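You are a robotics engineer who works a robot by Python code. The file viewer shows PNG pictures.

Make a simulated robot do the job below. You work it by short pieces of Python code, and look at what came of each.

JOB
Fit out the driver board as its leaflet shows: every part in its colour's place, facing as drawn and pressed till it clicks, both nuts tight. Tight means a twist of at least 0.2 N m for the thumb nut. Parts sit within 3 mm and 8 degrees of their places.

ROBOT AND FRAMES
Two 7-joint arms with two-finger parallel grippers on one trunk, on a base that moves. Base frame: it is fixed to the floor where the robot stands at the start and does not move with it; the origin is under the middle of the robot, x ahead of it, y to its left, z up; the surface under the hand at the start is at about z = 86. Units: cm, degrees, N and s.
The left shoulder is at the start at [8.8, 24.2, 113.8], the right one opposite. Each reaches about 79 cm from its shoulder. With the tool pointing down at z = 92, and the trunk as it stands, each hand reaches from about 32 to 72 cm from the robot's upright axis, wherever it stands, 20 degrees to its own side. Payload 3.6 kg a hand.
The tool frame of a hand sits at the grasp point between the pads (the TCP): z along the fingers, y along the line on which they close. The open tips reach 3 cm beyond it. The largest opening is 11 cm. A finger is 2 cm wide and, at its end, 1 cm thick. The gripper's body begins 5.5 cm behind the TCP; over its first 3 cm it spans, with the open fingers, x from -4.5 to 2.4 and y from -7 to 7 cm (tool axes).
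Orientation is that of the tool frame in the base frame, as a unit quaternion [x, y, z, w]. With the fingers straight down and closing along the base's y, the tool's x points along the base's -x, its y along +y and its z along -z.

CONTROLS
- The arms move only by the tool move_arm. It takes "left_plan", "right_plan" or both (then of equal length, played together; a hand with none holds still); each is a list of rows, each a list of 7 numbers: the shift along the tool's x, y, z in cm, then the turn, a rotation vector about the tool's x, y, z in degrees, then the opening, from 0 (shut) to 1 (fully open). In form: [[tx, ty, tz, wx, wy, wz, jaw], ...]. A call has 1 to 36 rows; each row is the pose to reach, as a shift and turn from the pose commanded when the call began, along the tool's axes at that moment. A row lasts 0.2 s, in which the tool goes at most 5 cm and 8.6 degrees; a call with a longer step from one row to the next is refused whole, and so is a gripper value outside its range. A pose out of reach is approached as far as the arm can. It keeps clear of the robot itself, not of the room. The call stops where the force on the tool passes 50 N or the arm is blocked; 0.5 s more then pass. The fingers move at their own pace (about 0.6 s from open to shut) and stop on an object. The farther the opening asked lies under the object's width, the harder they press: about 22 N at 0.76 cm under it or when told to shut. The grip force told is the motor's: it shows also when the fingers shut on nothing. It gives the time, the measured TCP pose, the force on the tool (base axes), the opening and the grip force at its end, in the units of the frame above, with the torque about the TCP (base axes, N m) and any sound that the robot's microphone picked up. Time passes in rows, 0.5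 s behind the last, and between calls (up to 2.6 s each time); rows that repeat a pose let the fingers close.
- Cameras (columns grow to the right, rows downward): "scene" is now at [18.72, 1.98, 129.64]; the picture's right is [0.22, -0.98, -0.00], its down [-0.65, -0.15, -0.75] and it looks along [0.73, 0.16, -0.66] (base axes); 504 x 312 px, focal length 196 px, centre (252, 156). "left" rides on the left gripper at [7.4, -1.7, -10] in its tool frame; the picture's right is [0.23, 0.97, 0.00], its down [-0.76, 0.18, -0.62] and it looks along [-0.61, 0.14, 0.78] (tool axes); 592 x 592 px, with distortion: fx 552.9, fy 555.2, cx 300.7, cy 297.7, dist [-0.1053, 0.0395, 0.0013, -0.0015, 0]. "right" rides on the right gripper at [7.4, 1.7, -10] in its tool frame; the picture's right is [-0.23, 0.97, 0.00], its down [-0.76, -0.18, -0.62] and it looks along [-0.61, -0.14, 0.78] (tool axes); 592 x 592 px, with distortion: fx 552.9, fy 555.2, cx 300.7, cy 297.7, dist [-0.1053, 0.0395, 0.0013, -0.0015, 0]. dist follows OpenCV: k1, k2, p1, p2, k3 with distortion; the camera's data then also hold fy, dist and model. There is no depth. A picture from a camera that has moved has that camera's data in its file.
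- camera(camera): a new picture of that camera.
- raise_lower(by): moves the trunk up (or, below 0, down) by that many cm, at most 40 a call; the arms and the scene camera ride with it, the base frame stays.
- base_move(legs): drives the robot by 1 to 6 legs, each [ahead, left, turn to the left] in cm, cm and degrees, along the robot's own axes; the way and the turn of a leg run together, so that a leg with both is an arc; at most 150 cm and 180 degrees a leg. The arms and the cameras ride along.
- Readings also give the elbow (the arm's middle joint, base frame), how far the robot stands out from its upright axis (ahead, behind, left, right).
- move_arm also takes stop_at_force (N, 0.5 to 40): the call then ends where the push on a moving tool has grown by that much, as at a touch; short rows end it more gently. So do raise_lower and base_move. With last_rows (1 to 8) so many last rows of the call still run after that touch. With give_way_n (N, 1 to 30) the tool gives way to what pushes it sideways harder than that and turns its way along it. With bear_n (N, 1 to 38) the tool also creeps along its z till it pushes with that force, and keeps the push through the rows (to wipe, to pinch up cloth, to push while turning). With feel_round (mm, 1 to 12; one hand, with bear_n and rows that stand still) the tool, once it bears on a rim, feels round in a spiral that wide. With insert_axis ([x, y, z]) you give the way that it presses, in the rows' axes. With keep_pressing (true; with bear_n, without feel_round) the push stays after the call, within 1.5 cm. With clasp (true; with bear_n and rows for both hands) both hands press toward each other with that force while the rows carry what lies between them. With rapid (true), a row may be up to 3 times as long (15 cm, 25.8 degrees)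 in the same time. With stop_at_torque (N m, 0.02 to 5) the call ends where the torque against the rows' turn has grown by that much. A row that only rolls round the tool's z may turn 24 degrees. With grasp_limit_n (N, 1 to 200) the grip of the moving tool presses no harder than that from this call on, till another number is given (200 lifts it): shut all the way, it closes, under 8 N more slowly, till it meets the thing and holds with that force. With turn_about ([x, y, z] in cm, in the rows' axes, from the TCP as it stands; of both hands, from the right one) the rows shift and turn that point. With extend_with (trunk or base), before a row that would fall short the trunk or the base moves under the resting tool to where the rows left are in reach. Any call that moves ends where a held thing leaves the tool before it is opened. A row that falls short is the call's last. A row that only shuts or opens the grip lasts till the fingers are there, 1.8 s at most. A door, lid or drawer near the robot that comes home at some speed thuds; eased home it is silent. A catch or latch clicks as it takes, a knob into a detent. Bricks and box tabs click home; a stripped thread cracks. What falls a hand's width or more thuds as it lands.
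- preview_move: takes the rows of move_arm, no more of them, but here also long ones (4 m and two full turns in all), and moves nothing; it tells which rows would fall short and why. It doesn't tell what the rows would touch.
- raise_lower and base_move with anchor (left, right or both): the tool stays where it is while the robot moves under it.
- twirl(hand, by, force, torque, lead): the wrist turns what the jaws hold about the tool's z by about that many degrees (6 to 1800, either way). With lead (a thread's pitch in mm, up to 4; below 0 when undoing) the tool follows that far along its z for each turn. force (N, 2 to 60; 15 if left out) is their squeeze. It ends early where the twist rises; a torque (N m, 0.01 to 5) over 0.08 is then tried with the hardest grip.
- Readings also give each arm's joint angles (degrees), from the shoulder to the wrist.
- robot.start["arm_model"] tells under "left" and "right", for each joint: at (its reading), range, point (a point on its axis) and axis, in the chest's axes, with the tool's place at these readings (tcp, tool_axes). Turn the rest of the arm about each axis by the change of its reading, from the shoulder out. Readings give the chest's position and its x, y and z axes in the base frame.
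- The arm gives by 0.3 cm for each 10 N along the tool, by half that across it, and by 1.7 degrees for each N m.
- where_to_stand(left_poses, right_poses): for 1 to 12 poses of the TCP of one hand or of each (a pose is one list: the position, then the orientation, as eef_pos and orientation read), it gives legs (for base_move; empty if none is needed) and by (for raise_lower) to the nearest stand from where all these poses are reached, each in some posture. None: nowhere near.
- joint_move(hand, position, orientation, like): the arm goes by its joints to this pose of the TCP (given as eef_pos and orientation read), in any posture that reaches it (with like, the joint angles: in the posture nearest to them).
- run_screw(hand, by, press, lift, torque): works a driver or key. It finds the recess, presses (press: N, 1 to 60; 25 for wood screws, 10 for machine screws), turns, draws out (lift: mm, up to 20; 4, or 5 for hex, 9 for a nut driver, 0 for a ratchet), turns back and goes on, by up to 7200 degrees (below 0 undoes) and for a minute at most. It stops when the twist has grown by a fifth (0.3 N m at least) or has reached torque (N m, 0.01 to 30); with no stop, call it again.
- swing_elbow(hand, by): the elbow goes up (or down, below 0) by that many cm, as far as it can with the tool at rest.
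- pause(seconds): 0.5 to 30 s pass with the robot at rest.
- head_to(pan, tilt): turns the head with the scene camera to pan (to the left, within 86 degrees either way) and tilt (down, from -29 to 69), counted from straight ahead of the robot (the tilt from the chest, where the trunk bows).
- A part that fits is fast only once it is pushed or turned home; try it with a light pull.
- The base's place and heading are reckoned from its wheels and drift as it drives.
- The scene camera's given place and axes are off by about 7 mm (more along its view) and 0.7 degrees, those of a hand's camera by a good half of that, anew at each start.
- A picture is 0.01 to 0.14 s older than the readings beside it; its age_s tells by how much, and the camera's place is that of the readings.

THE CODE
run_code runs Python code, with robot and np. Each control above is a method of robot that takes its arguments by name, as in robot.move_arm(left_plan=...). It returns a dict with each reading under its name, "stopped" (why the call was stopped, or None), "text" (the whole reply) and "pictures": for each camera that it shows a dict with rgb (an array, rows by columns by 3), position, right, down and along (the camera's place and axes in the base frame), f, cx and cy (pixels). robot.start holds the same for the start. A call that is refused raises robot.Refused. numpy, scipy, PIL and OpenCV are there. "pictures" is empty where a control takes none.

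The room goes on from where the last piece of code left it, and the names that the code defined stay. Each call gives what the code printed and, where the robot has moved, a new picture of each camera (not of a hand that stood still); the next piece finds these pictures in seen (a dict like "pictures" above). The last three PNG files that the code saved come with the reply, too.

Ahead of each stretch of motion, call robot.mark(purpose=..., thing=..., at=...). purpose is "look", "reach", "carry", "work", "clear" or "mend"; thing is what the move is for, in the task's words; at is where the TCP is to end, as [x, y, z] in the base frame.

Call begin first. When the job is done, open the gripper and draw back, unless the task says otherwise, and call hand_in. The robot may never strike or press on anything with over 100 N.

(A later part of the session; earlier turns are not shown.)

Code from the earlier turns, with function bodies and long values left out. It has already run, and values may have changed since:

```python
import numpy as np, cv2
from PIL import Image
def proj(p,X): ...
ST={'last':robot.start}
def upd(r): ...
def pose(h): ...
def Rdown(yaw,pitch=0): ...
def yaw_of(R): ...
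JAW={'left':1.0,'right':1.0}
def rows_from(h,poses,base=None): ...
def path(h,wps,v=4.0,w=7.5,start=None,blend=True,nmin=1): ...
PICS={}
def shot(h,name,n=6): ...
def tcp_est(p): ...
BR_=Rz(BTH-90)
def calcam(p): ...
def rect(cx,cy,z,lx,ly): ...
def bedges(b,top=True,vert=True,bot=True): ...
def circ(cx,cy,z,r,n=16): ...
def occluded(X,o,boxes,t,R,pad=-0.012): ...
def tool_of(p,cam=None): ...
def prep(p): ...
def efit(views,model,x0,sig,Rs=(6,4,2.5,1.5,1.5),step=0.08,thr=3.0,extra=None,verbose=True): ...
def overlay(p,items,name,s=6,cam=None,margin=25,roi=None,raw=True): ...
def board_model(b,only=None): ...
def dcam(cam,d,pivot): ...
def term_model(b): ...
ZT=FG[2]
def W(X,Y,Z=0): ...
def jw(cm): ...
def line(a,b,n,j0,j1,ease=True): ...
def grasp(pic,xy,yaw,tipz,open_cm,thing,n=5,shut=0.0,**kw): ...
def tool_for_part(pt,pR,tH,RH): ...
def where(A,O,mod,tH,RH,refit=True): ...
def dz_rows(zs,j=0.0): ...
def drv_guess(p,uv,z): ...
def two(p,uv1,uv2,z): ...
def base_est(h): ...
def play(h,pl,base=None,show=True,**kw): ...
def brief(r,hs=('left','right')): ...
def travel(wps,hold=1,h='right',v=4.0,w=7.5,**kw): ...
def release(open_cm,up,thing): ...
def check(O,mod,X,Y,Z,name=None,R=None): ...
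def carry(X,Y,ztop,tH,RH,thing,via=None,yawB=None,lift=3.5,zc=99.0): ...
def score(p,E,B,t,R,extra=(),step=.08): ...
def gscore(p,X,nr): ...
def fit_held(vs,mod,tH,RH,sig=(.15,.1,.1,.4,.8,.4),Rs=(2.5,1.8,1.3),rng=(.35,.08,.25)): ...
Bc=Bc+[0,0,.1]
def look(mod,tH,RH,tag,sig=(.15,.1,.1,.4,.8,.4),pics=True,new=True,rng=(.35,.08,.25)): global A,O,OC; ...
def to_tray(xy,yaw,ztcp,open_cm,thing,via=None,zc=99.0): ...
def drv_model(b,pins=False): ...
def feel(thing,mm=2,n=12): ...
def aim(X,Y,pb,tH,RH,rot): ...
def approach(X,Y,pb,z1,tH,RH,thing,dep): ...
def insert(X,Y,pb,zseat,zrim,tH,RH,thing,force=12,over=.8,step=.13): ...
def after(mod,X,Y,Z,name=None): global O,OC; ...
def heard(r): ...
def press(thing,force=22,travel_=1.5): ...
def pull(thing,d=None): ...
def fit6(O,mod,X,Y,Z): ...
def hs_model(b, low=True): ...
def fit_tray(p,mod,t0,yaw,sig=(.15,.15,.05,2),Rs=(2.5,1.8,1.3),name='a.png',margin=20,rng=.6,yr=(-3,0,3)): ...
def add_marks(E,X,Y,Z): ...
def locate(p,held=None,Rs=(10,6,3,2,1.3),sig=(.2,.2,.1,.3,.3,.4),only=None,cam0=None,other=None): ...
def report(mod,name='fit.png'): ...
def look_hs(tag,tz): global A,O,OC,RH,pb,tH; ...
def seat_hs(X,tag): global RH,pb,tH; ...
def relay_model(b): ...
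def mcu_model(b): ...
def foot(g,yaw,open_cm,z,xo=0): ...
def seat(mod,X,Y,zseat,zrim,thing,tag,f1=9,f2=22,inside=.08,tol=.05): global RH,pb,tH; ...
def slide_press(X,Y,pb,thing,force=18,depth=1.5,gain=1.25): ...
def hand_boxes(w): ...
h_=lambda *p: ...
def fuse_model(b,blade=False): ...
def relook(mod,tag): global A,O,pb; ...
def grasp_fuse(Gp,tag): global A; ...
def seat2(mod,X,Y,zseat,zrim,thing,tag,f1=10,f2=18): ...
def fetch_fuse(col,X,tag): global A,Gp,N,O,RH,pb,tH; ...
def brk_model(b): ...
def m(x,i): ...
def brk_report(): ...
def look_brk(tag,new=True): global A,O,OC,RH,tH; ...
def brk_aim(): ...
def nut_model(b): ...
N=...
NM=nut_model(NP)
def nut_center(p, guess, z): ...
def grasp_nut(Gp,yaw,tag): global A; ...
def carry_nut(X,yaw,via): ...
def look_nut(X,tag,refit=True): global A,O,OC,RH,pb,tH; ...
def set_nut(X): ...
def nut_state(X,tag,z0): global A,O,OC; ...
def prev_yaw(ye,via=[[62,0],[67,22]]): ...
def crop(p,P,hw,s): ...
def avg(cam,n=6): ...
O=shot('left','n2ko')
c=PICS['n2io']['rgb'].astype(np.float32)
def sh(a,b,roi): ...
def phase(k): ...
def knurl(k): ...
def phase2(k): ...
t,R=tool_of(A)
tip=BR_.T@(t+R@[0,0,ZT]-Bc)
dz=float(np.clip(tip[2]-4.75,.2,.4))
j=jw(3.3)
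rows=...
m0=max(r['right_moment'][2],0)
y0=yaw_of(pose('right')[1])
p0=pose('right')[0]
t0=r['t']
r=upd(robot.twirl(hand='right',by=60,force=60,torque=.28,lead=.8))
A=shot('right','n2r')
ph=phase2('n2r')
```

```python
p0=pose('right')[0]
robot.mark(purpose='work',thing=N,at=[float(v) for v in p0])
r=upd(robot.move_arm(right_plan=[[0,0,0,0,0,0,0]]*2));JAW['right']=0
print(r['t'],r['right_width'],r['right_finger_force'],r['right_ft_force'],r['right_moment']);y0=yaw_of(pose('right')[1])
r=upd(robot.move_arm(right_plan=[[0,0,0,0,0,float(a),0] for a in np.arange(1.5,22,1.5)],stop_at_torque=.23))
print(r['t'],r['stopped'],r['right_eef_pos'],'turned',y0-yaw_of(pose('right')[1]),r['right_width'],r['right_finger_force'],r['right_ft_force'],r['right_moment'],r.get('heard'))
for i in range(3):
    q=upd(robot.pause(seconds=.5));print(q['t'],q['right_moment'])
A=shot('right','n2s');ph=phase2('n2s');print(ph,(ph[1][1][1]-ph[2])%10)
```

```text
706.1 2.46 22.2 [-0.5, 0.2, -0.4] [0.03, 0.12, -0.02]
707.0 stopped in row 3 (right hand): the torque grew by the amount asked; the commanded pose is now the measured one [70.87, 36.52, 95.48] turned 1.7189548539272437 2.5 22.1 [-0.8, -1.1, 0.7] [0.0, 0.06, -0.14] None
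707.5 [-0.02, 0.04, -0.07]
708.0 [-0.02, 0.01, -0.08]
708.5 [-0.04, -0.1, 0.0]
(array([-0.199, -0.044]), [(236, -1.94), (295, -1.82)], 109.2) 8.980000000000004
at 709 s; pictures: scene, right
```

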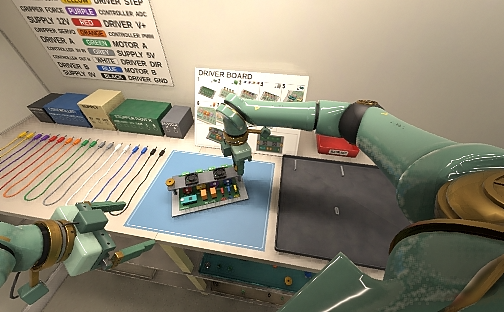

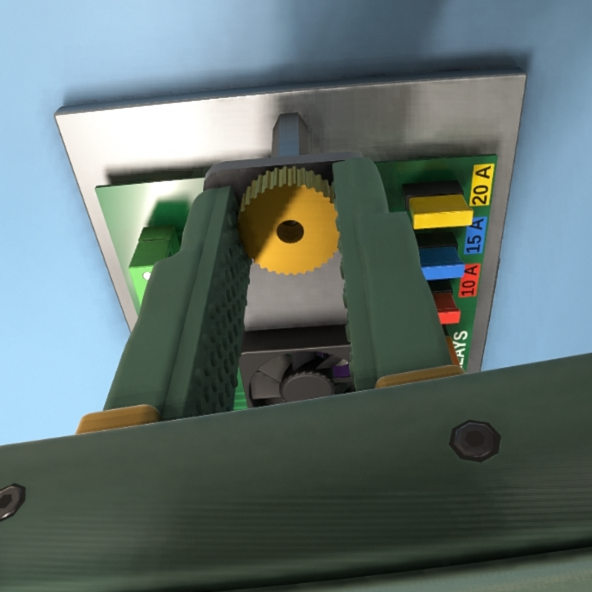

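```python
p0=pose('right')[0];y0=yaw_of(pose('right')[1])
robot.mark(purpose='work',thing=N,at=[float(v) for v in p0])
r=upd(robot.move_arm(right_plan=[[0,0,0,0,0,float(a),0] for a in (3,8,14,18)]))
print(r['t'],r['stopped'],'turned',y0-yaw_of(pose('right')[1]),r['right_ft_force'],r['right_moment'],r.get('heard'))
A=shot('right','n2t');ph=phase2('n2t');print(ph,(ph[1][1][1]-ph[2])%10)
ST['cmdR']=None;JAW['right']=0
p,R=base_est('right');yw=yaw_of(R);ST['yaw']=yw
end=np.array([60,22,108.0])
robot.mark(purpose='clear',thing=N,at=[float(v) for v in end])
pl=[(p,R,jw(3.8))]+path('right',[(p+[0,0,4.5],R,jw(4.2)),(p+[-2,-3,9.5],Rdown(yw+8),jw(7)),(end,Rdown(yw+30),1.0)],start=(p,R),v=3.5,w=7.5)
pl=[(a,b,max(c,jw(3.8))) for a,b,c in pl];pl+=pl[-1:]
print(len(pl),robot.preview_move(right_plan=rows_from('right',pl,(p,R)))['text'])
print(np.round(rows_from('right',pl,(p,R)),2))
```

```text
709.7 None turned 17.66645828383676 [-2.0, -1.0, 0.8] [0.02, 0.0, 0.13] None
(array([-0.281, -0.04 ]), [(294, 1.49), (363, 0.94)], 91.6) 9.340000000000003
11 every row is in reach
[[ 0.000e+00  0.000e+00  0.000e+00  0.000e+00  0.000e+00  0.000e+00
   3.500e-01]
 [ 0.000e+00  2.000e-02 -1.170e+00  0.000e+00 -0.000e+00  0.000e+00
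   3.500e-01]
 [ 2.600e-01  2.400e-01 -4.050e+00  9.000e-02 -1.000e-02 -6.500e-01
   3.500e-01]
 [ 1.500e+00  1.170e+00 -6.970e+00  5.400e-01 -8.000e-02 -4.000e+00
   5.100e-01]
 [ 3.280e+00  2.530e+00 -9.130e+00  9.700e-01 -1.300e-01 -8.390e+00
   6.300e-01]
 [ 5.770e+00  4.520e+00 -1.016e+01  1.080e+00 -1.000e-01 -1.350e+01
   7.300e-01]
 [ 8.290e+00  6.570e+00 -1.080e+01  1.080e+00 -6.000e-02 -1.847e+01
   8.100e-01]
 [ 1.095e+01  8.720e+00 -1.148e+01  1.090e+00 -1.000e-02 -2.371e+01
   9.000e-01]
 [ 1.323e+01  1.057e+01 -1.207e+01  1.090e+00  4.000e-02 -2.822e+01
   9.700e-01]
 [ 1.413e+01  1.130e+01 -1.230e+01  1.090e+00  5.000e-02 -3.000e+01
   1.000e+00]
 [ 1.413e+01  1.130e+01 -1.230e+01  1.090e+00  5.000e-02 -3.000e+01
   1.000e+00]]
at 710 s; pictures: scene, right
```

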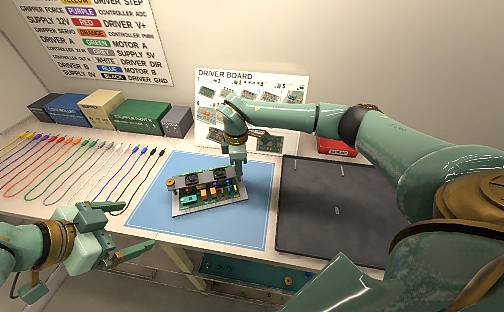

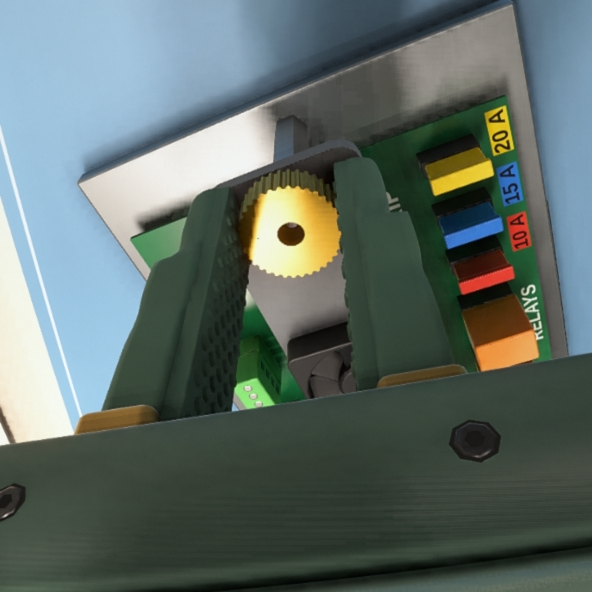

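```python
robot.mark(purpose='work',thing=N,at=[float(v) for v in pose('right')[0]])
ms=[]
for s in (1.5,.5,.5):
    q=upd(robot.pause(seconds=s));ms.append(q['right_moment'][2])
print(ms,q['right_mean force'],q['right_finger_force']);y0=yaw_of(pose('right')[1]);t0=q['t']
r=upd(robot.move_arm(right_plan=[[0,0,0,0,0,float(a),0] for a in np.arange(.6,7.3,.6)],stop_at_torque=.25))
print(r['t']-t0,r['stopped'],'turned',y0-yaw_of(pose('right')[1]),r['right_width'],r['right_finger_force'],r['right_ft_force'],r['right_moment'],r.get('heard'))
A=shot('right','n2u');ph=phase2('n2u');print(ph,(ph[1][1][1]-ph[2])%10,(ph[1][0][1]-ph[2])%10)
```

```text
[0.07, 0.02, -0.04] [-1.23, -0.34, 1.14] 21.6
3.0 None turned 6.567432999962364 2.46 22.0 [-1.7, -1.4, 0.5] [0.04, -0.03, 0.08] None
(array([-0.192, -0.041]), [(151, 4.42), (349, 4.05)], 84.6) 9.450000000000003 9.820000000000007
at 715 s; pictures: scene, right
```

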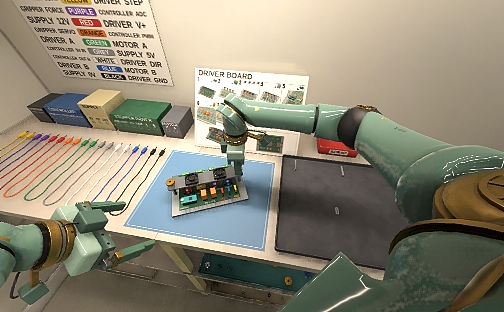

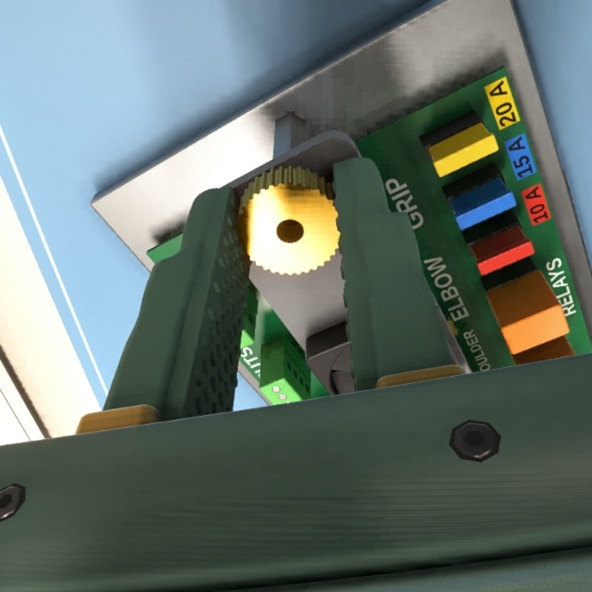

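```python
print(ST['last']['right_joint angles'],ST['last'].get("right joints allow a turn about the tool's z of"));y0=yaw_of(pose('right')[1]);t0=ST['last']['t']
robot.mark(purpose='work',thing=N,at=[float(v) for v in pose('right')[0]])
r=upd(robot.move_arm(right_plan=[[0,0,0,0,0,float(a),0] for a in (24,30,31,31)],stop_at_torque=.33))
print(r['t']-t0,r['stopped'],'turned',y0-yaw_of(pose('right')[1]),r['right_width'],r['right_finger_force'],r['right_ft_force'],r['right_moment'],r.get('heard'),r['right_joint angles'])
A=shot('right','n2v');ph=phase2('n2v');print(ph,(ph[1][1][1]-ph[2])%10,(ph[1][0][1]-ph[2])%10)
```

```text
[65.9, 43.6, -71.0, 90.0, -144.2, 108.0, 133.8] [50.0, -320.0]
1.3999999999999773 None turned 31.575943206247523 2.44 21.8 [1.2, 2.0, 0.2] [0.01, -0.06, 0.1] None [62.0, 42.6, -65.2, 90.4, -149.4, 112.0, 162.2]
(array([-0.156, -0.05 ]), [(185, 2.5), (330, 2.59)], 53.2) 9.39 9.299999999999997
at 717 s; pictures: scene, right
```

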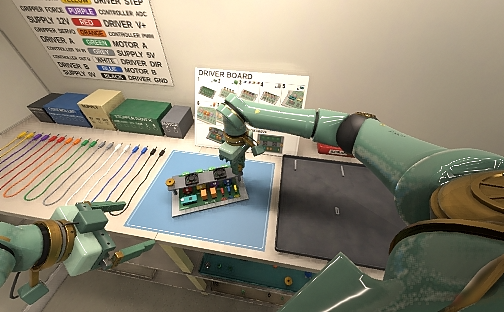

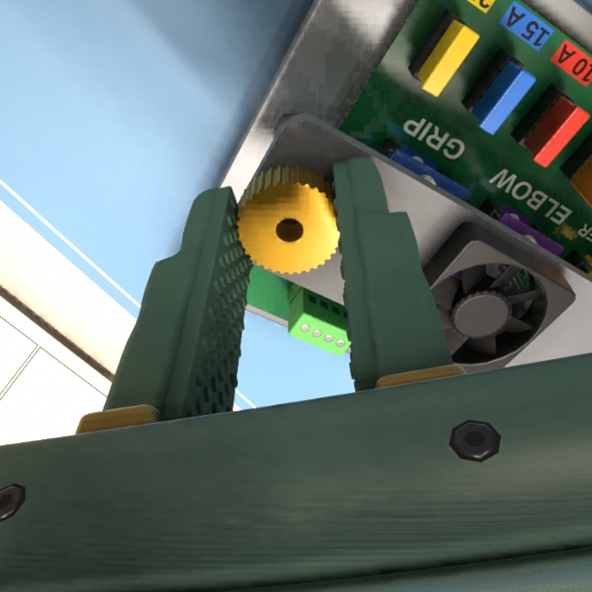

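```python
locate(A,(NM[1],W(10.7,0,5.87),BR_),Rs=(8,4,2,1.3));t,R=tool_of(A);tip=BR_.T@(t+R@[0,0,ZT]-Bc);print(tip)
d=BR_@(np.array([10.695,.01,6.25])-tip);dl=R.T@d;print(dl)
p0=pose('right')[0]
robot.mark(purpose='mend',thing=N,at=[float(v) for v in p0+d])
j=jw(3.3)
rows=[[0,0,0,0,0,0,j]]+[[float(dl[0]*s),float(dl[1]*s),float(dl[2]*z),0,0,-60*s,jj] for s,z,jj in ((.15,.3,j),(.45,.75,j),(.75,1,j),(.95,1,j),(1,1,jw(1.9)),(1,1,jw(1.9)))]
r=upd(robot.move_arm(right_plan=rows));JAW['right']=jw(1.9)
print(r['stopped'],r['right_eef_pos'],r['right_width'],r['right_finger_force'],r['right_ft_force'],r['right_moment'],r['right_joint angles'])
A=shot('right','n2w');O=shot('left','n2wo');locate(A,(NM[1],W(10.7,0,5.87),BR_),Rs=(8,4,2,1.3));t,R=tool_of(A);print('tips',BR_.T@(t+R@[0,0,ZT]-Bc))
c,_=crop(O,W(10.7,0,5.9),45,9);Image.fromarray(c).save('o.png')
```

```text
cam shift right [ 0.05 -0.01 -0.12 -0.32 -0.04 -0.  ]
[10.68740806  0.02901741  4.73610007]
[ 0.038328    0.01233918 -1.5135029 ]
Traceback (most recent call last):
  File "code147", line 7, in <module>
    r=upd(robot.move_arm(right_plan=rows));JAW['right']=jw(1.9)
          ~~~~~~~~~~~~~~^^^^^^^^^^^^^^^^^
Refused: row 2 steps farther than a row can; nothing moved
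at 717 s; pictures: scene
```

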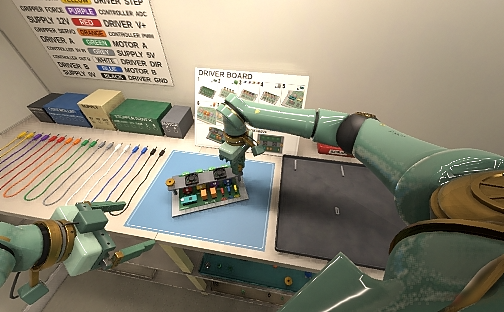

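```python
an=[0,6,14,22,30,38,46,50,50];zz=[0,.2,.5,.8,1,1,1,1,1];js=[3.3]*6+[2.4,1.9,1.9]
rows=[[float(dl[0]*z),float(dl[1]*z),float(dl[2]*z),0,0,-a,jw(jj)] for a,z,jj in zip(an,zz,js)]
r=upd(robot.move_arm(right_plan=rows));JAW['right']=jw(1.9)
print(r['stopped'],r['right_eef_pos'],r['right_width'],r['right_finger_force'],r['right_ft_force'],r['right_moment'],r['right_joint angles'])
A=shot('right','n2w');O=shot('left','n2wo');locate(A,(NM[1],W(10.7,0,5.87),BR_),Rs=(8,4,2,1.3));t,R=tool_of(A);print('tips',BR_.T@(t+R@[0,0,ZT]-Bc))
c,_=crop(O,W(10.7,0,5.9),45,9);Image.fromarray(c).save('o.png')
```

```text
None [70.78, 36.5, 97.15] 1.94 0.0 [0.4, -0.6, 0.0] [-0.03, -0.01, 0.01] [69.8, 44.7, -74.2, 91.2, -140.8, 107.5, 116.3]
  cam shift right [-0.09 -0.02 -0.15  0.05 -0.25 -0.01]
tips [1.06949357e+01 8.54850880e-03 6.32242293e+00]
at 719 s; pictures: scene, right, o.png
```

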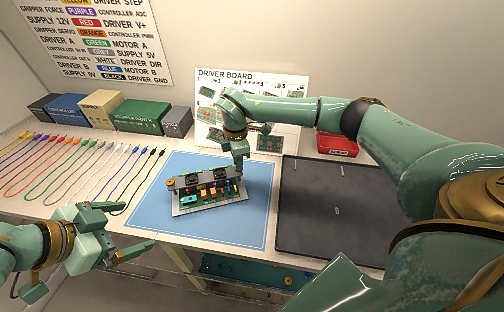

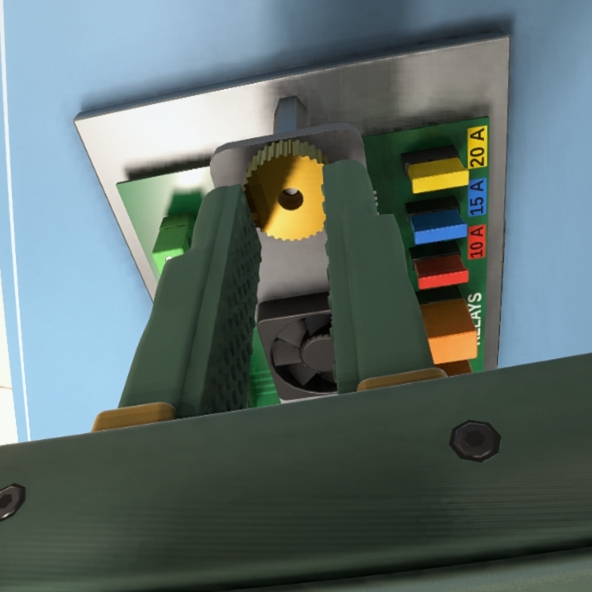

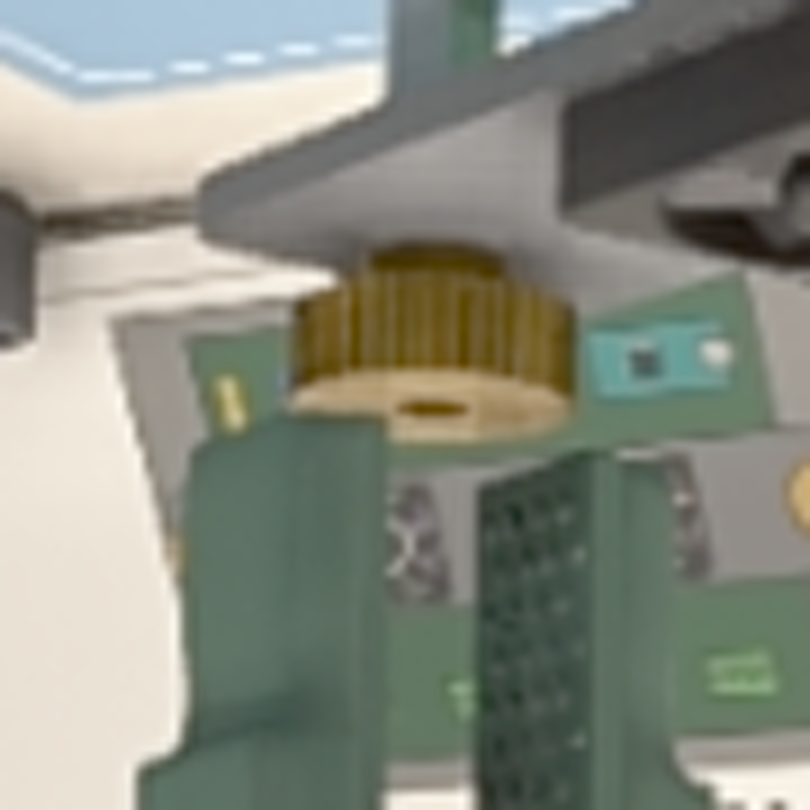

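```python
def phase3(k,z,half=35):
    from scipy.optimize import least_squares
    p=PICS[k];t,R=tool_of(p);c=calcam(p);im=p['rgb'].astype(np.float32)
    u,v=proj(c,t+R@[0,0,z]).round().astype(int);sub=im[v-19:v+20,u-19:u+20]
    dark=(sub[...,0]<(np.percentile(sub[...,0],8)+np.percentile(sub[...,0],60))/2).astype(np.uint8)
    dark=cv2.morphologyEx(dark,cv2.MORPH_CLOSE,np.ones((5,5),np.uint8))
    n,lab,st,cen=cv2.connectedComponentsWithStats(dark);i=1+np.argmax(st[1:,4]);hull=cv2.convexHull(np.argwhere(lab==i)[:,::-1].astype(np.float32));M=cv2.moments(hull);uv0=np.array([M['m10'],M['m01']])/M['m00']+[u-19,v-19]
    g=least_squares(lambda x:proj(c,t+R@[x[0],x[1],z])-uv0,[0,0]).x;G=t+R@[g[0],g[1],z]
    an=np.linspace(-half,half,141)+180;rs=np.linspace(1.1,1.45,36);y=np.clip((im[...,0]-im[...,2])/(im[...,0]+20),0,1).astype(np.float32)
    uv=np.array([[proj(c,G+R@[q*np.cos(np.radians(x)),q*np.sin(np.radians(x)),0]) for x in an] for q in rs],np.float32)
    v=cv2.remap(y,uv[...,0],uv[...,1],cv2.INTER_CUBIC);v=(v-v[-3:].mean(0))/(v[:3].mean(0)-v[-3:].mean(0)+1e-6);v=np.clip(v,-.2,1.2).sum(0)
    v=v-np.polyval(np.polyfit(an,v,3),an);zz=np.sum(v*np.exp(-1j*36*np.radians(an-180)));ph=-np.degrees(np.angle(zz))/36
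    return g.round(2),int(abs(zz)),round(float((ph-yaw_of(R))%10),2)
print(phase3('n2v',1.55),phase3('n2w',ZT+.45))
p0=pose('right')[0];y0=yaw_of(pose('right')[1]);t0=r['t']
robot.mark(purpose='work',thing=N,at=[float(v) for v in p0-[0,0,.45]])
j=jw(1.9)
r=upd(robot.move_arm(right_plan=[[0,0,0,0,0,0,j]]*7+[[0,0,0,0,0,float(a),j] for a in np.arange(2.5,38,2.5)],bear_n=36,stop_at_torque=.31));ST['cmdR']=None
print(r['t']-t0,r['stopped'],r['right_eef_pos'],'turned',y0-yaw_of(pose('right')[1]),r['right_width'],r['right_finger_force'],r['right_ft_force'],r['right_moment'],r.get('heard'),r['right_joint angles'])
A=shot('right','n2x');print(phase3('n2x',ZT))
```

```text
(array([ 0.02, -0.  ]), 136, 9.32) (array([ 0.1 , -0.13]), 79, 2.79)
7.100000000000023 None [70.73, 36.83, 96.67] turned 37.223538068983544 1.99 1.3 [2.6, 0.8, 34.9] [-0.11, -0.06, 0.19] None [64.7, 43.1, -67.4, 90.6, -147.2, 111.0, 150.4]
(array([0.31, 0.01]), 186, 9.06)
at 726 s; pictures: scene, right
```

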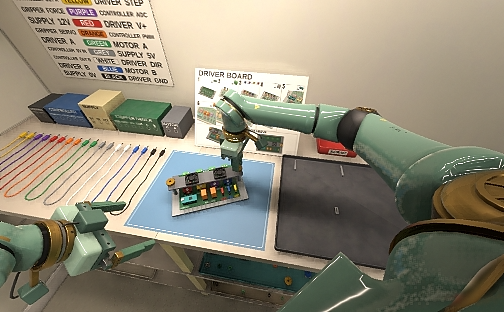

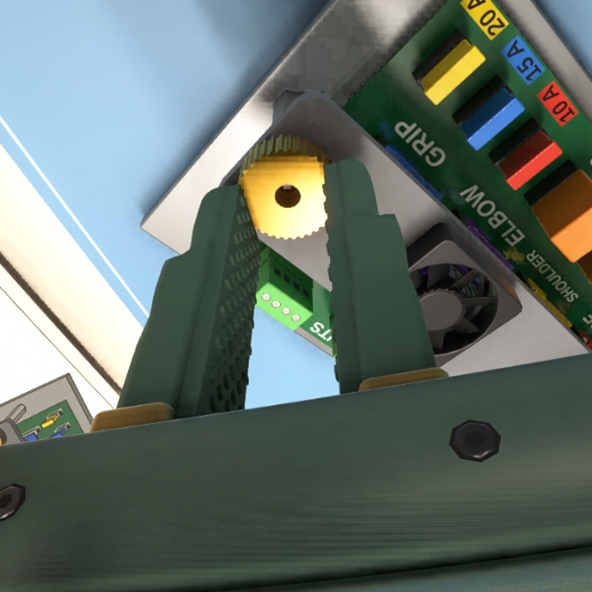

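```python
p,R=base_est('right');y0=yaw_of(R);print(p,y0)
tg=np.array([66.78,57.57,95.76]);yl=108
robot.mark(purpose='reach',thing=N,at=[float(v) for v in tg+[0,0,2.3]])
wps=[(p+[0,0,3.8],R,jw(2.2)),(np.r_[(p[:2]+tg[:2])/2,100.6],Rdown((y0+yl)/2),jw(3.2)),(tg+[0,0,4.2],Rdown(yl),jw(3.9)),(tg+[0,0,2.3],Rdown(yl),jw(3.9))]
r=travel(wps,v=3.5)
A=shot('right','n1v');locate(A,(NM[1],W(-10.7,0,5.85),BR_),Rs=(8,4,2,1.3));t,R=tool_of(A);tip=BR_.T@(t+R@[0,0,ZT]-Bc);print('tips',tip)
```

```text
[70.73 36.83 96.67] 66.1728645217685
t=728.3 stop=None
 right pos [67.03, 57.42, 96.23] yaw 107.5 tilt [-1.1 -0.6] F [-0.4, -0.3, 0.7] M [0.0, 0.0, 0.02] w 3.87 gf 0.1 q [77, 5, -80, 52, -140, 104, 115]
  cam shift right [-0.08  0.01 -0.13  0.13 -0.16  0.01]
tips [-10.45996671   0.16873293   5.40066953]
at 728 s; pictures: scene, right
```

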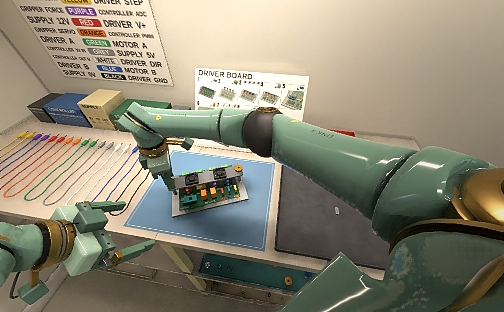

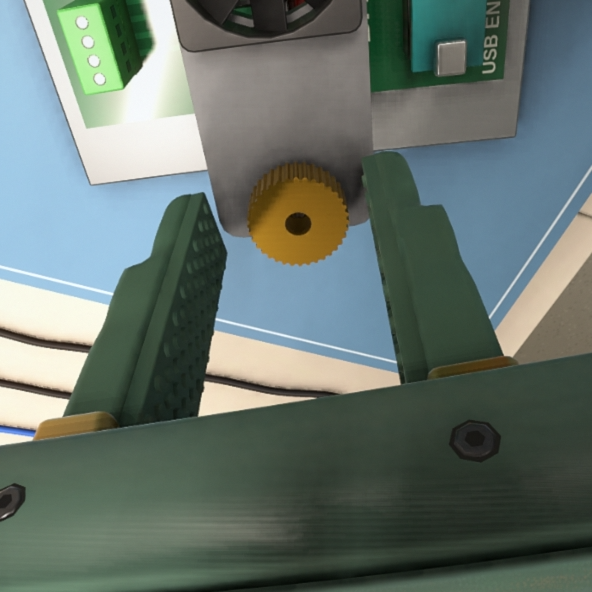

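```python
yl=yaw_of(R);Rg=Rdown(yl);tgt=W(-10.7,.03,5.0)-Rg@[0,0,ZT]
robot.mark(purpose='work',thing=N,at=[float(v) for v in pose('right')[0]+(tgt-t)])
r=play('right',line((t,R),(tgt,Rg),2,jw(3.9),jw(3.3))+[(tgt,Rg,0)]*2,(t,R))
A=shot('right','n1w');print(phase3('n1w',1.8));y0=yaw_of(pose('right')[1]);t0=r['t']
r=upd(robot.move_arm(right_plan=[[0,0,0,0,0,float(a),0] for a in np.arange(1.25,26,1.25)],stop_at_torque=.28));ST['cmdR']=None
print(r['t']-t0,r['stopped'],r['right_eef_pos'],'turned',y0-yaw_of(pose('right')[1]),r['right_width'],r['right_finger_force'],r['right_ft_force'],r['right_moment'],r.get('heard'))
A=shot('right','n1x');print(phase3('n1x',1.8),phase3('NL5a',1.72),phase3('n1v',2.19))
Image.fromarray(np.concatenate([knurl('n1w'),knurl('n1x')],1)).save('a.png')
```

```text
t=729.7 stop=None
 right pos [66.66, 57.68, 95.77] yaw 107.4 tilt [0.2 0. ] F [-1.36, -1.07, 0.81] M [0.01, 0.05, 0.05] w 2.44 gf 22.1 q [76, 6, -80, 54, -141, 103, 117]
(array([0.06, 0.01]), 175, 3.31)
5.899999999999977 None [66.65, 57.66, 95.76] turned 24.376464853456312 2.49 21.7 [2.5, 0.9, 1.6] [0.01, -0.05, 0.11] None
(array([0.01, 0.01]), 176, 6.82) (array([-0.  , -0.04]), 99, 3.83) (array([-0.25,  0.15]), 176, 3.4)
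at 736 s; pictures: scene, right, a.png
```

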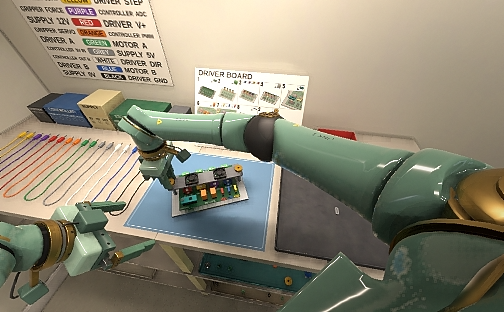

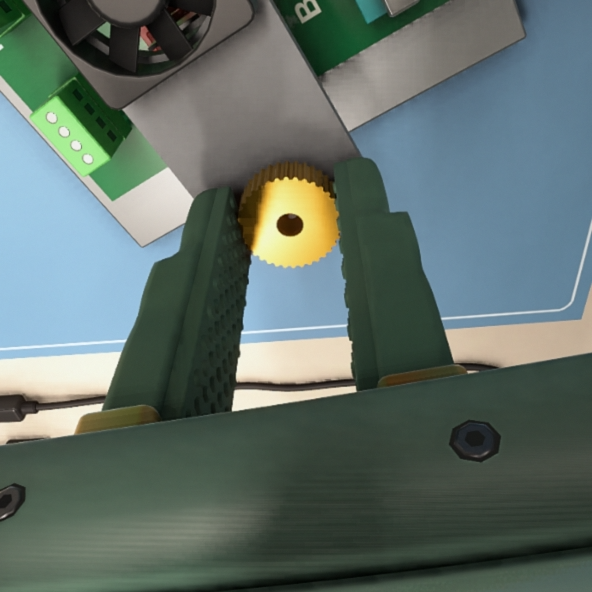

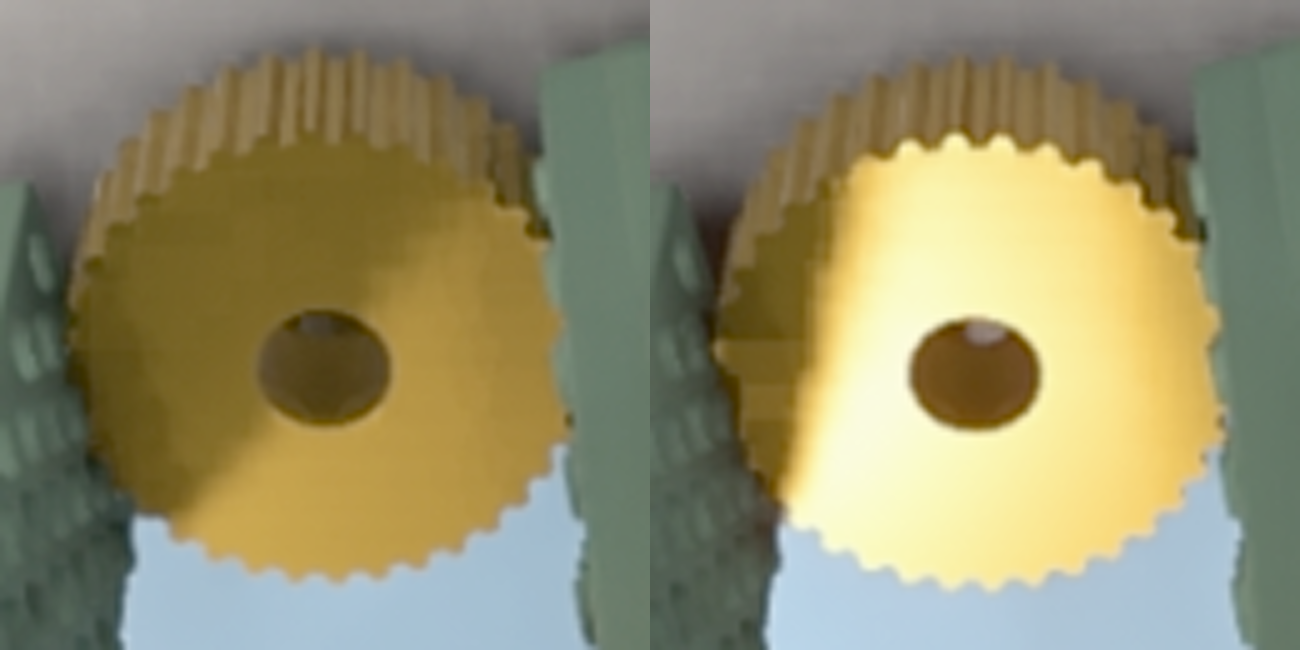

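```python
last=phase3('n1x',1.8)[2]
for i in range(4):
    if ST['last']['right_joint angles'][6]>163: break
    y0=yaw_of(pose('right')[1])
    r=upd(robot.move_arm(right_plan=[[0,0,0,0,0,float(a),0] for a in (2.5,5,7.5)],stop_at_torque=.33))
    A=shot('right','n1y%d'%i);ph=phase3('n1y%d'%i,1.8);dn=(ph[2]-last+1.2)%10-1.2;last=ph[2]
    print(r['stopped'],'hand %.1f nut %.1f'%(y0-yaw_of(pose('right')[1]),dn),ph,r['right_width'],r['right_ft_force'],r['right_moment'],r.get('heard'),r['right_joint angles'][6])
    if dn<1.0 or r['stopped']: break
```

```text
None hand 7.4 nut 0.1 (array([0.02, 0.  ]), 183, 6.88) 2.44 [2.8, 0.5, 1.1] [-0.02, -0.04, 0.13] None 147.1
at 736 s; pictures: scene, right
```

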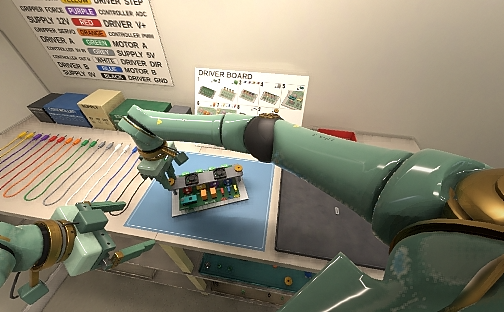

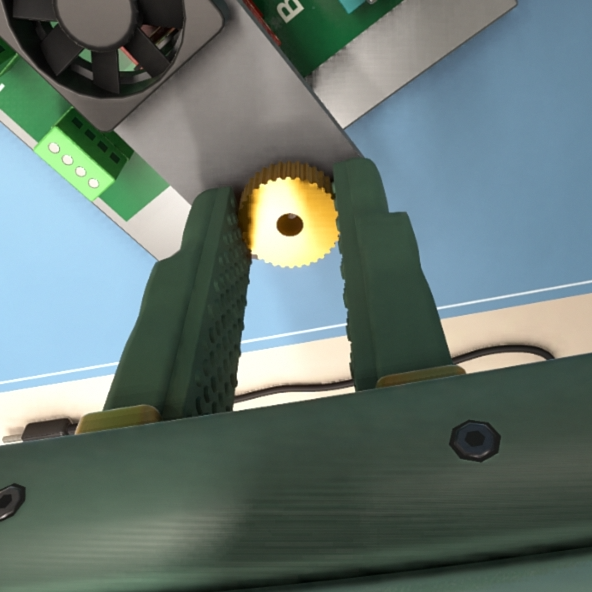

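```python
p0=pose('right')[0]
robot.mark(purpose='work',thing=N,at=[float(v) for v in p0-[0,0,.2]])
r=upd(robot.move_arm(right_plan=[[0,0,z,0,0,0,0] for z in (.15,.3,.45,.58,.7,.8,.8,.8)]))
print(r['stopped'],'sank %.2f'%(p0[2]-r['right_eef_pos'][2]),r['right_ft_force'],r.get('right_mean force'),r['right_moment'],r['right_width'],r['right_finger_force'])
A=shot('right','n1z');print(phase3('n1z',1.8))
locate(A,(NM[1],W(-10.7,0,5.85),BR_),Rs=(8,4,2,1.3));t,R=tool_of(A);print('tips',BR_.T@(t+R@[0,0,ZT]-Bc))
```

```text
None sank -0.07 [2.0, -3.9, 17.0] [2.43, -2.25, 15.26] [-0.07, -0.03, -0.02] 2.46 21.8
(array([-0.02, -0.  ]), 192, 6.83)
  cam shift right [-0.11 -0.09 -0.12  0.18 -0.02  0.05]
tips [-10.69132368   0.02286168   4.94812774]
at 738 s; pictures: scene
```

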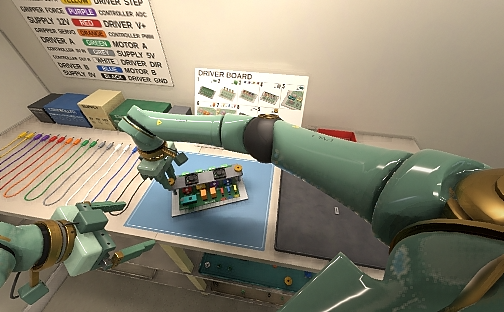

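```python
r=upd(robot.move_arm(right_plan=[[0,0,z,0,0,0,0] for z in (.12,.24,.35,.35,.35,.35)]))
print(r['stopped'],'sank %.2f'%(p0[2]-r['right_eef_pos'][2]),r['right_ft_force'],r.get('right_mean force'),r['right_moment'],r['right_width'],r['right_finger_force'])
A=shot('right','n1z2');print(phase3('n1z2',1.8))
locate(A,(NM[1],W(-10.7,0,5.85),BR_),Rs=(8,4,2,1.3));t,R=tool_of(A);print('tips',BR_.T@(t+R@[0,0,ZT]-Bc))
```

```text
None sank 0.17 [0.7, -1.4, 16.1] [0.98, -1.07, 16.0] [0.0, 0.03, -0.05] 2.46 22.0
(array([-0.19, -0.06]), 193, 6.55)
  cam shift right [-0.    0.   -0.12  0.17  0.02  0.02]
tips [-10.71324001   0.0385354    4.64988125]
at 739 s; pictures: scene
```

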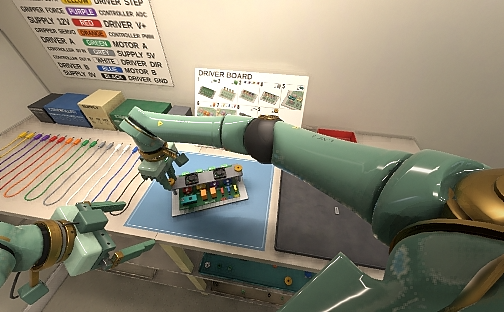

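```python
tip=BR_.T@(t+R@[0,0,ZT]-Bc);d=BR_@(np.array([-10.7,.03,6.25])-tip);dl=R.T@d;p1=pose('right')[0]
robot.mark(purpose='work',thing=N,at=[float(v) for v in p1+d])
an=[0,0,0,0,6,14,22,30,38,46,50,50];zz=[0,0,0,0,.2,.5,.8,1,1,1,1,1];js=[0,0,0,3.3,3.3,3.3,3.3,3.3,3.3,2.4,1.9,1.9];un=[.4,.78]+[.78]*10
rows=[[float(dl[0]*z),float(dl[1]*z),float(dl[2]*z-u),0,0,-a,jw(jj)] for a,z,jj,u in zip(an,zz,js,un)]
r=upd(robot.move_arm(right_plan=rows));JAW['right']=jw(1.9)
print(r['stopped'],r['right_eef_pos'],r['right_width'],r['right_finger_force'],r['right_ft_force'],r['right_moment'],r['right_joint angles'])
A=shot('right','n1p');O=shot('left','n1po');locate(A,(NM[1],W(-10.7,0,5.85),BR_),Rs=(8,4,2,1.3));t,R=tool_of(A);tip=BR_.T@(t+R@[0,0,ZT]-Bc);print('tips',tip,phase3('n1p',ZT+tip[2]-5.85))
c,_=crop(O,W(-10.7,0,5.9),60,7);Image.fromarray(c).save('o.png')
```

```text
None [66.65, 57.48, 97.02] 1.92 0.0 [1.2, 0.2, -0.5] [0.01, 0.01, 0.01] [79.3, 7.5, -83.7, 56.4, -136.9, 102.4, 101.2]
  cam shift right [-0.07  0.03 -0.07  0.12 -0.1   0.04]
tips [-10.70769075  -0.05645117   6.30240802] (array([ 0.04, -0.04]), 162, 6.79)
at 743 s; pictures: scene, right, o.png
```

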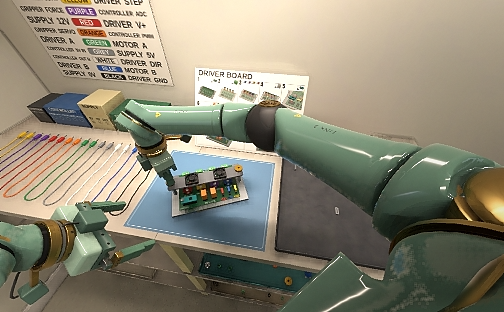

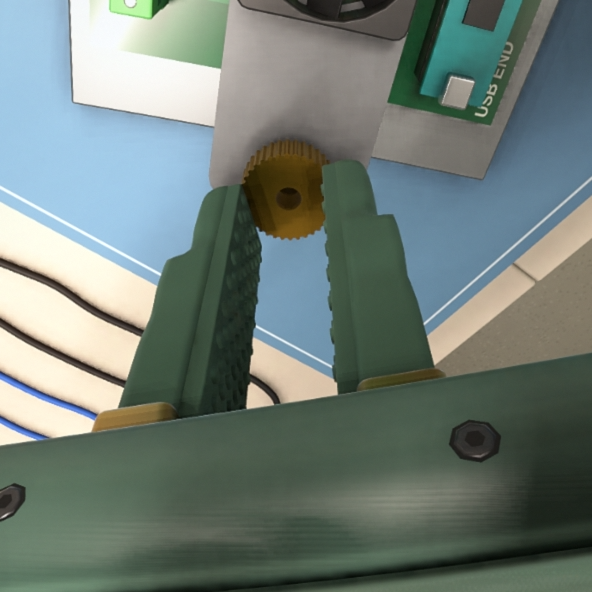

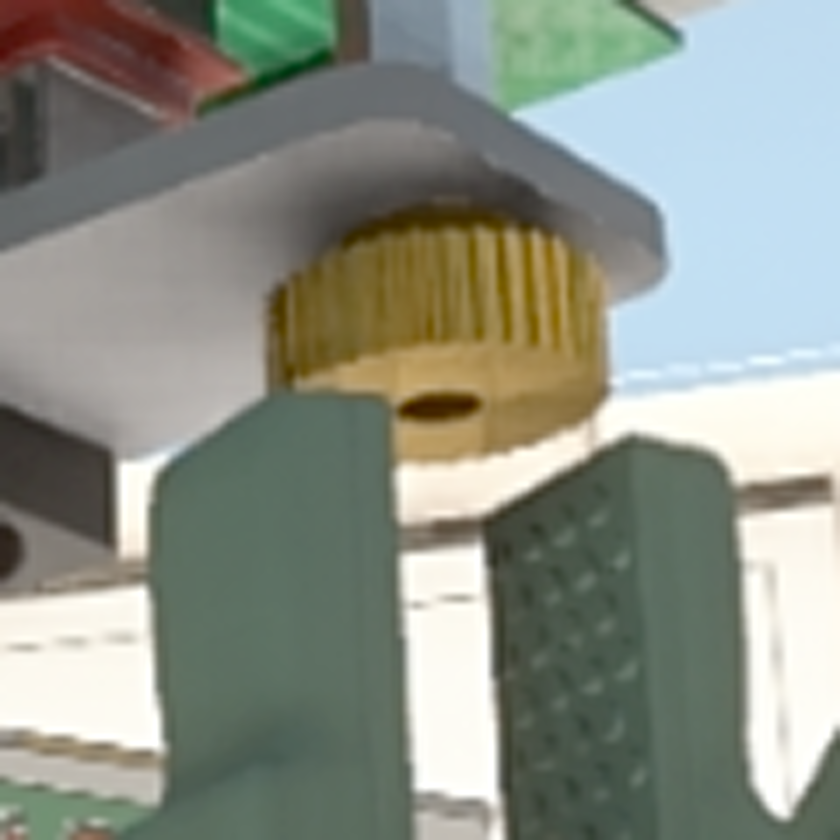

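```python
last=6.8;j=jw(1.9);p0=pose('right')[0]
robot.mark(purpose='work',thing=N,at=[float(v) for v in p0-[0,0,.45]])
def press_steps(tag,last,n=5,first=True,tq=.34):
    global r,A
    for i in range(n):
        y0=yaw_of(pose('right')[1]);t0=ST['last']['t']
        r=upd(robot.move_arm(right_plan=[[0,0,0,0,0,0,j]]*(5 if (i==0 and first) else 0)+[[0,0,0,0,0,float(a),j] for a in (2.5,5,7.5)],bear_n=38,keep_pressing=True,stop_at_torque=tq));ST['cmdR']=None
        A=shot('right',tag+str(i));ph=phase3(tag+str(i),ZT);dn=(ph[2]-last+1.2)%10-1.2;last=ph[2]
        print('%.1f s'%(r['t']-t0),r['stopped'],'hand %.1f nut %.1f'%(y0-yaw_of(pose('right')[1]),dn),ph,r['right_width'],r['right_ft_force'],r['right_moment'],r.get('heard'),r['right_joint angles'][6])
        if dn<1.0 or r['stopped']: break
    return last
last=press_steps('n1q',last)
```

```text
2.0 s None hand 7.2 nut -0.0 (array([ 0.15, -0.06]), 170, 6.75) 1.91 [1.1, -3.9, 37.4] [-0.28, 0.17, 0.17] None 108.2
at 745 s; pictures: scene, right
```

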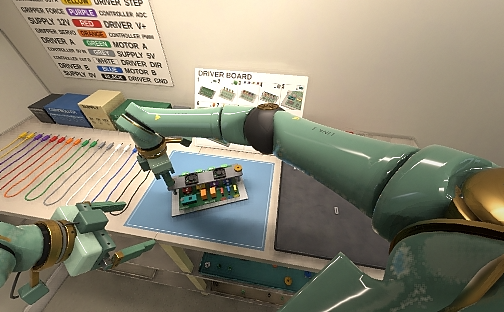

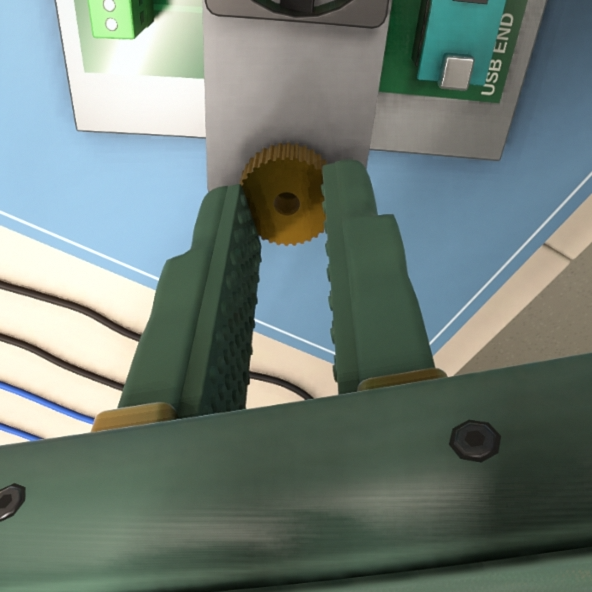

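```python
last=press_steps('n1r',last,first=False)
```

```text
0.9 s None hand 7.6 nut 0.3 (array([ 0.16, -0.06]), 170, 7.08) 1.9 [-0.3, -3.9, 36.6] [-0.17, 0.12, 0.2] None 115.1
at 746 s; pictures: scene, right
```

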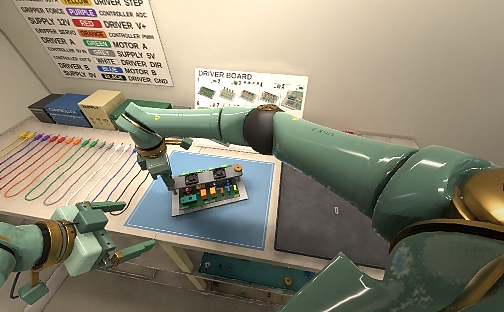

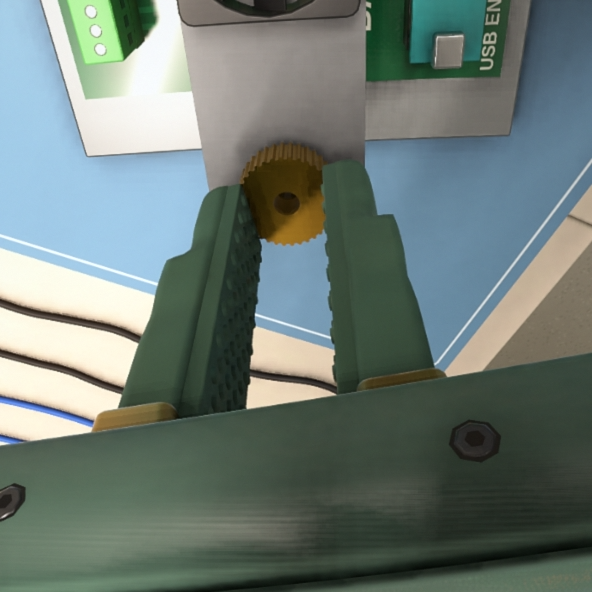

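```python
r=upd(robot.move_arm(right_plan=[[0,0,z,0,0,0,j] for z in (.18,.36,.36,.36)]))
print(r['stopped'],r['right_ft_force'],r.get('right_mean force'),r['right_moment'],r['right_width'])
def hard_steps(tag,last,n=5,F=46):
    global r,A
    for i in range(n):
        if ST['last']['right_joint angles'][6]>163: break
        y0=yaw_of(pose('right')[1]);f=ST['last']['right_ft_force'][2];dz=float(np.clip((F-f)*.04,-.15,.15))
        r=upd(robot.move_arm(right_plan=[[0,0,dz,0,0,float(a),j] for a in (2.5,5,7.5)]));ST['cmdR']=None
        A=shot('right',tag+str(i));ph=phase3(tag+str(i),ZT);dn=(ph[2]-last+1.2)%10-1.2;last=ph[2]
        print(r['stopped'],'hand %.1f nut %.1f'%(y0-yaw_of(pose('right')[1]),dn),ph,r['right_width'],r['right_ft_force'],r['right_moment'],r.get('heard'),r['right_joint angles'][6])
        if dn<.8 or r['stopped']: break
    return last
if r['stopped'] is None and 40<r['right_ft_force'][2]<48.5: last=hard_steps('n1s',last)
```

```text
None [1.3, -5.1, 44.3] [1.14, -4.74, 44.14] [-0.22, 0.1, 0.15] 1.9
None hand 7.1 nut 7.6 (array([ 0.15, -0.12]), 165, 4.73) 1.92 [1.9, -4.1, 43.7] [-0.22, 0.08, 0.24] None 121.8
None hand 7.2 nut 8.1 (array([ 0.12, -0.14]), 145, 2.8) 1.95 [0.9, -5.5, 48.8] [-0.29, 0.04, 0.3] None 128.4
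None hand 7.6 nut 1.9 (array([ 0.21, -0.11]), 140, 4.69) 1.98 [0.7, -4.2, 46.4] [-0.23, 0.07, 0.24] None 135.3
None hand 7.6 nut 3.0 (array([ 0.1 , -0.06]), 170, 7.7) 1.97 [1.1, -2.8, 41.6] [-0.08, 0.03, 0.27] None 142.7
None hand 7.4 nut 0.3 (array([ 0.08, -0.08]), 168, 7.96) 1.94 [0.3, -6.1, 47.0] [-0.19, 0.04, 0.27] None 149.9
at 751 s; pictures: scene, right
```

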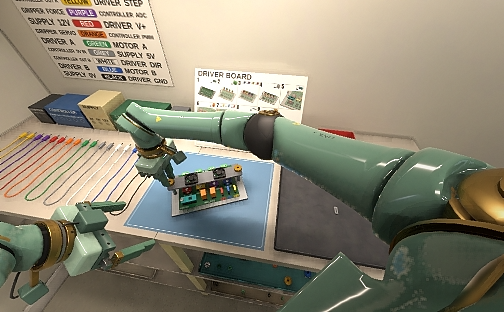

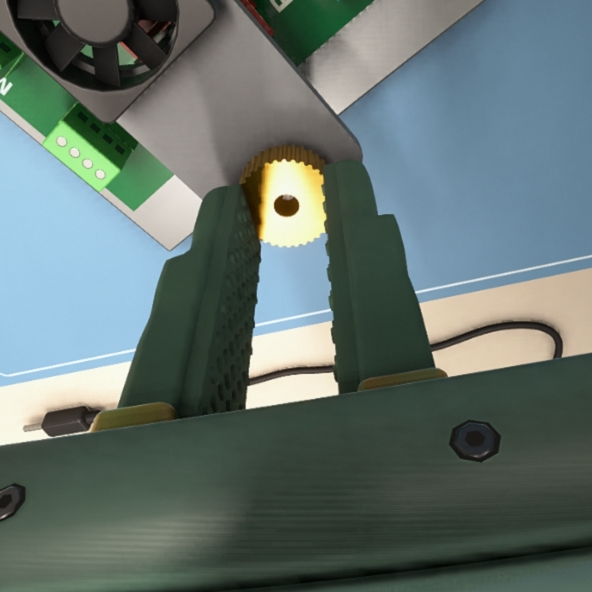

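```python
p,R=pose('right');y0=yaw_of(R);f=np.array(ST['last']['right_ft_force'])
pc=p-np.array([0,0,f[2]*.05]);Rc=Rdown(y0)   # where the command stands under the push
tg=np.array([70.75,36.52,97.15+.5]);yr=116
robot.mark(purpose='reach',thing=N,at=[float(v) for v in tg])
wps=[(p+[0,0,1.6],Rc,j),(np.r_[(p[:2]+tg[:2])/2,99.8],Rdown((y0+yr)/2),j),(tg+[0,0,1.5],Rdown(yr),j),(tg,Rdown(yr),j)]
pl=[(pc+[0,0,1.1],Rc,j),(p,Rc,j)]+path('right',wps,start=(p,Rc),v=3.5,w=7.5);pl+=pl[-1:]
rows=rows_from('right',pl,(pc,Rc));print(np.round(rows,2));tx=robot.preview_move(right_plan=rows)['text'];print(tx)
assert tx.startswith('every')
r=play('right',pl,(pc,Rc));ST['cmdR']=None
A=shot('right','n2y');locate(A,(NM[1],W(10.7,0,5.87),BR_),Rs=(8,4,2,1.3));t,R=tool_of(A);tip=BR_.T@(t+R@[0,0,ZT]-Bc);print('tips',tip,phase3('n2y',ZT+tip[2]-5.87))
```

```text
[[  0.     0.    -1.1    0.     0.     0.     0.17]
 [  0.     0.    -2.35   0.     0.     0.     0.17]
 [  0.22  -0.12  -3.13   0.     0.    -0.49   0.17]
 [  2.13  -1.12  -4.29   0.     0.    -4.75   0.17]
 [  5.    -2.63  -4.76   0.     0.   -11.18   0.17]
 [  7.88  -4.14  -5.22   0.     0.   -17.61   0.17]
 [ 10.93  -5.75  -5.38   0.     0.   -24.44   0.17]
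 [ 13.85  -7.29  -5.21   0.     0.   -30.97   0.17]
 [ 16.77  -8.82  -5.01   0.     0.   -37.51   0.17]
 [ 18.81  -9.89  -4.09   0.     0.   -42.06   0.17]
 [ 19.08 -10.04  -3.35   0.     0.   -42.67   0.17]
 [ 19.08 -10.04  -3.35   0.     0.   -42.67   0.17]]
every row is in reach
t=753.7 stop=None
 right pos [70.52, 36.35, 97.78] yaw 115.3 tilt [0.2 0.3] F [0.6, 0.0, -0.1] M [0.01, 0.0, 0.02] w 1.94 gf 0.2 q [75, 46, -82, 93, -134, 101, 109]
  cam shift right [-0.02  0.   -0.12  0.07 -0.15  0.02]
tips [10.84137732 -0.23801113  6.91577731] (array([ 0.17, -0.13]), 54, 4.01)
at 754 s; pictures: scene, right
```

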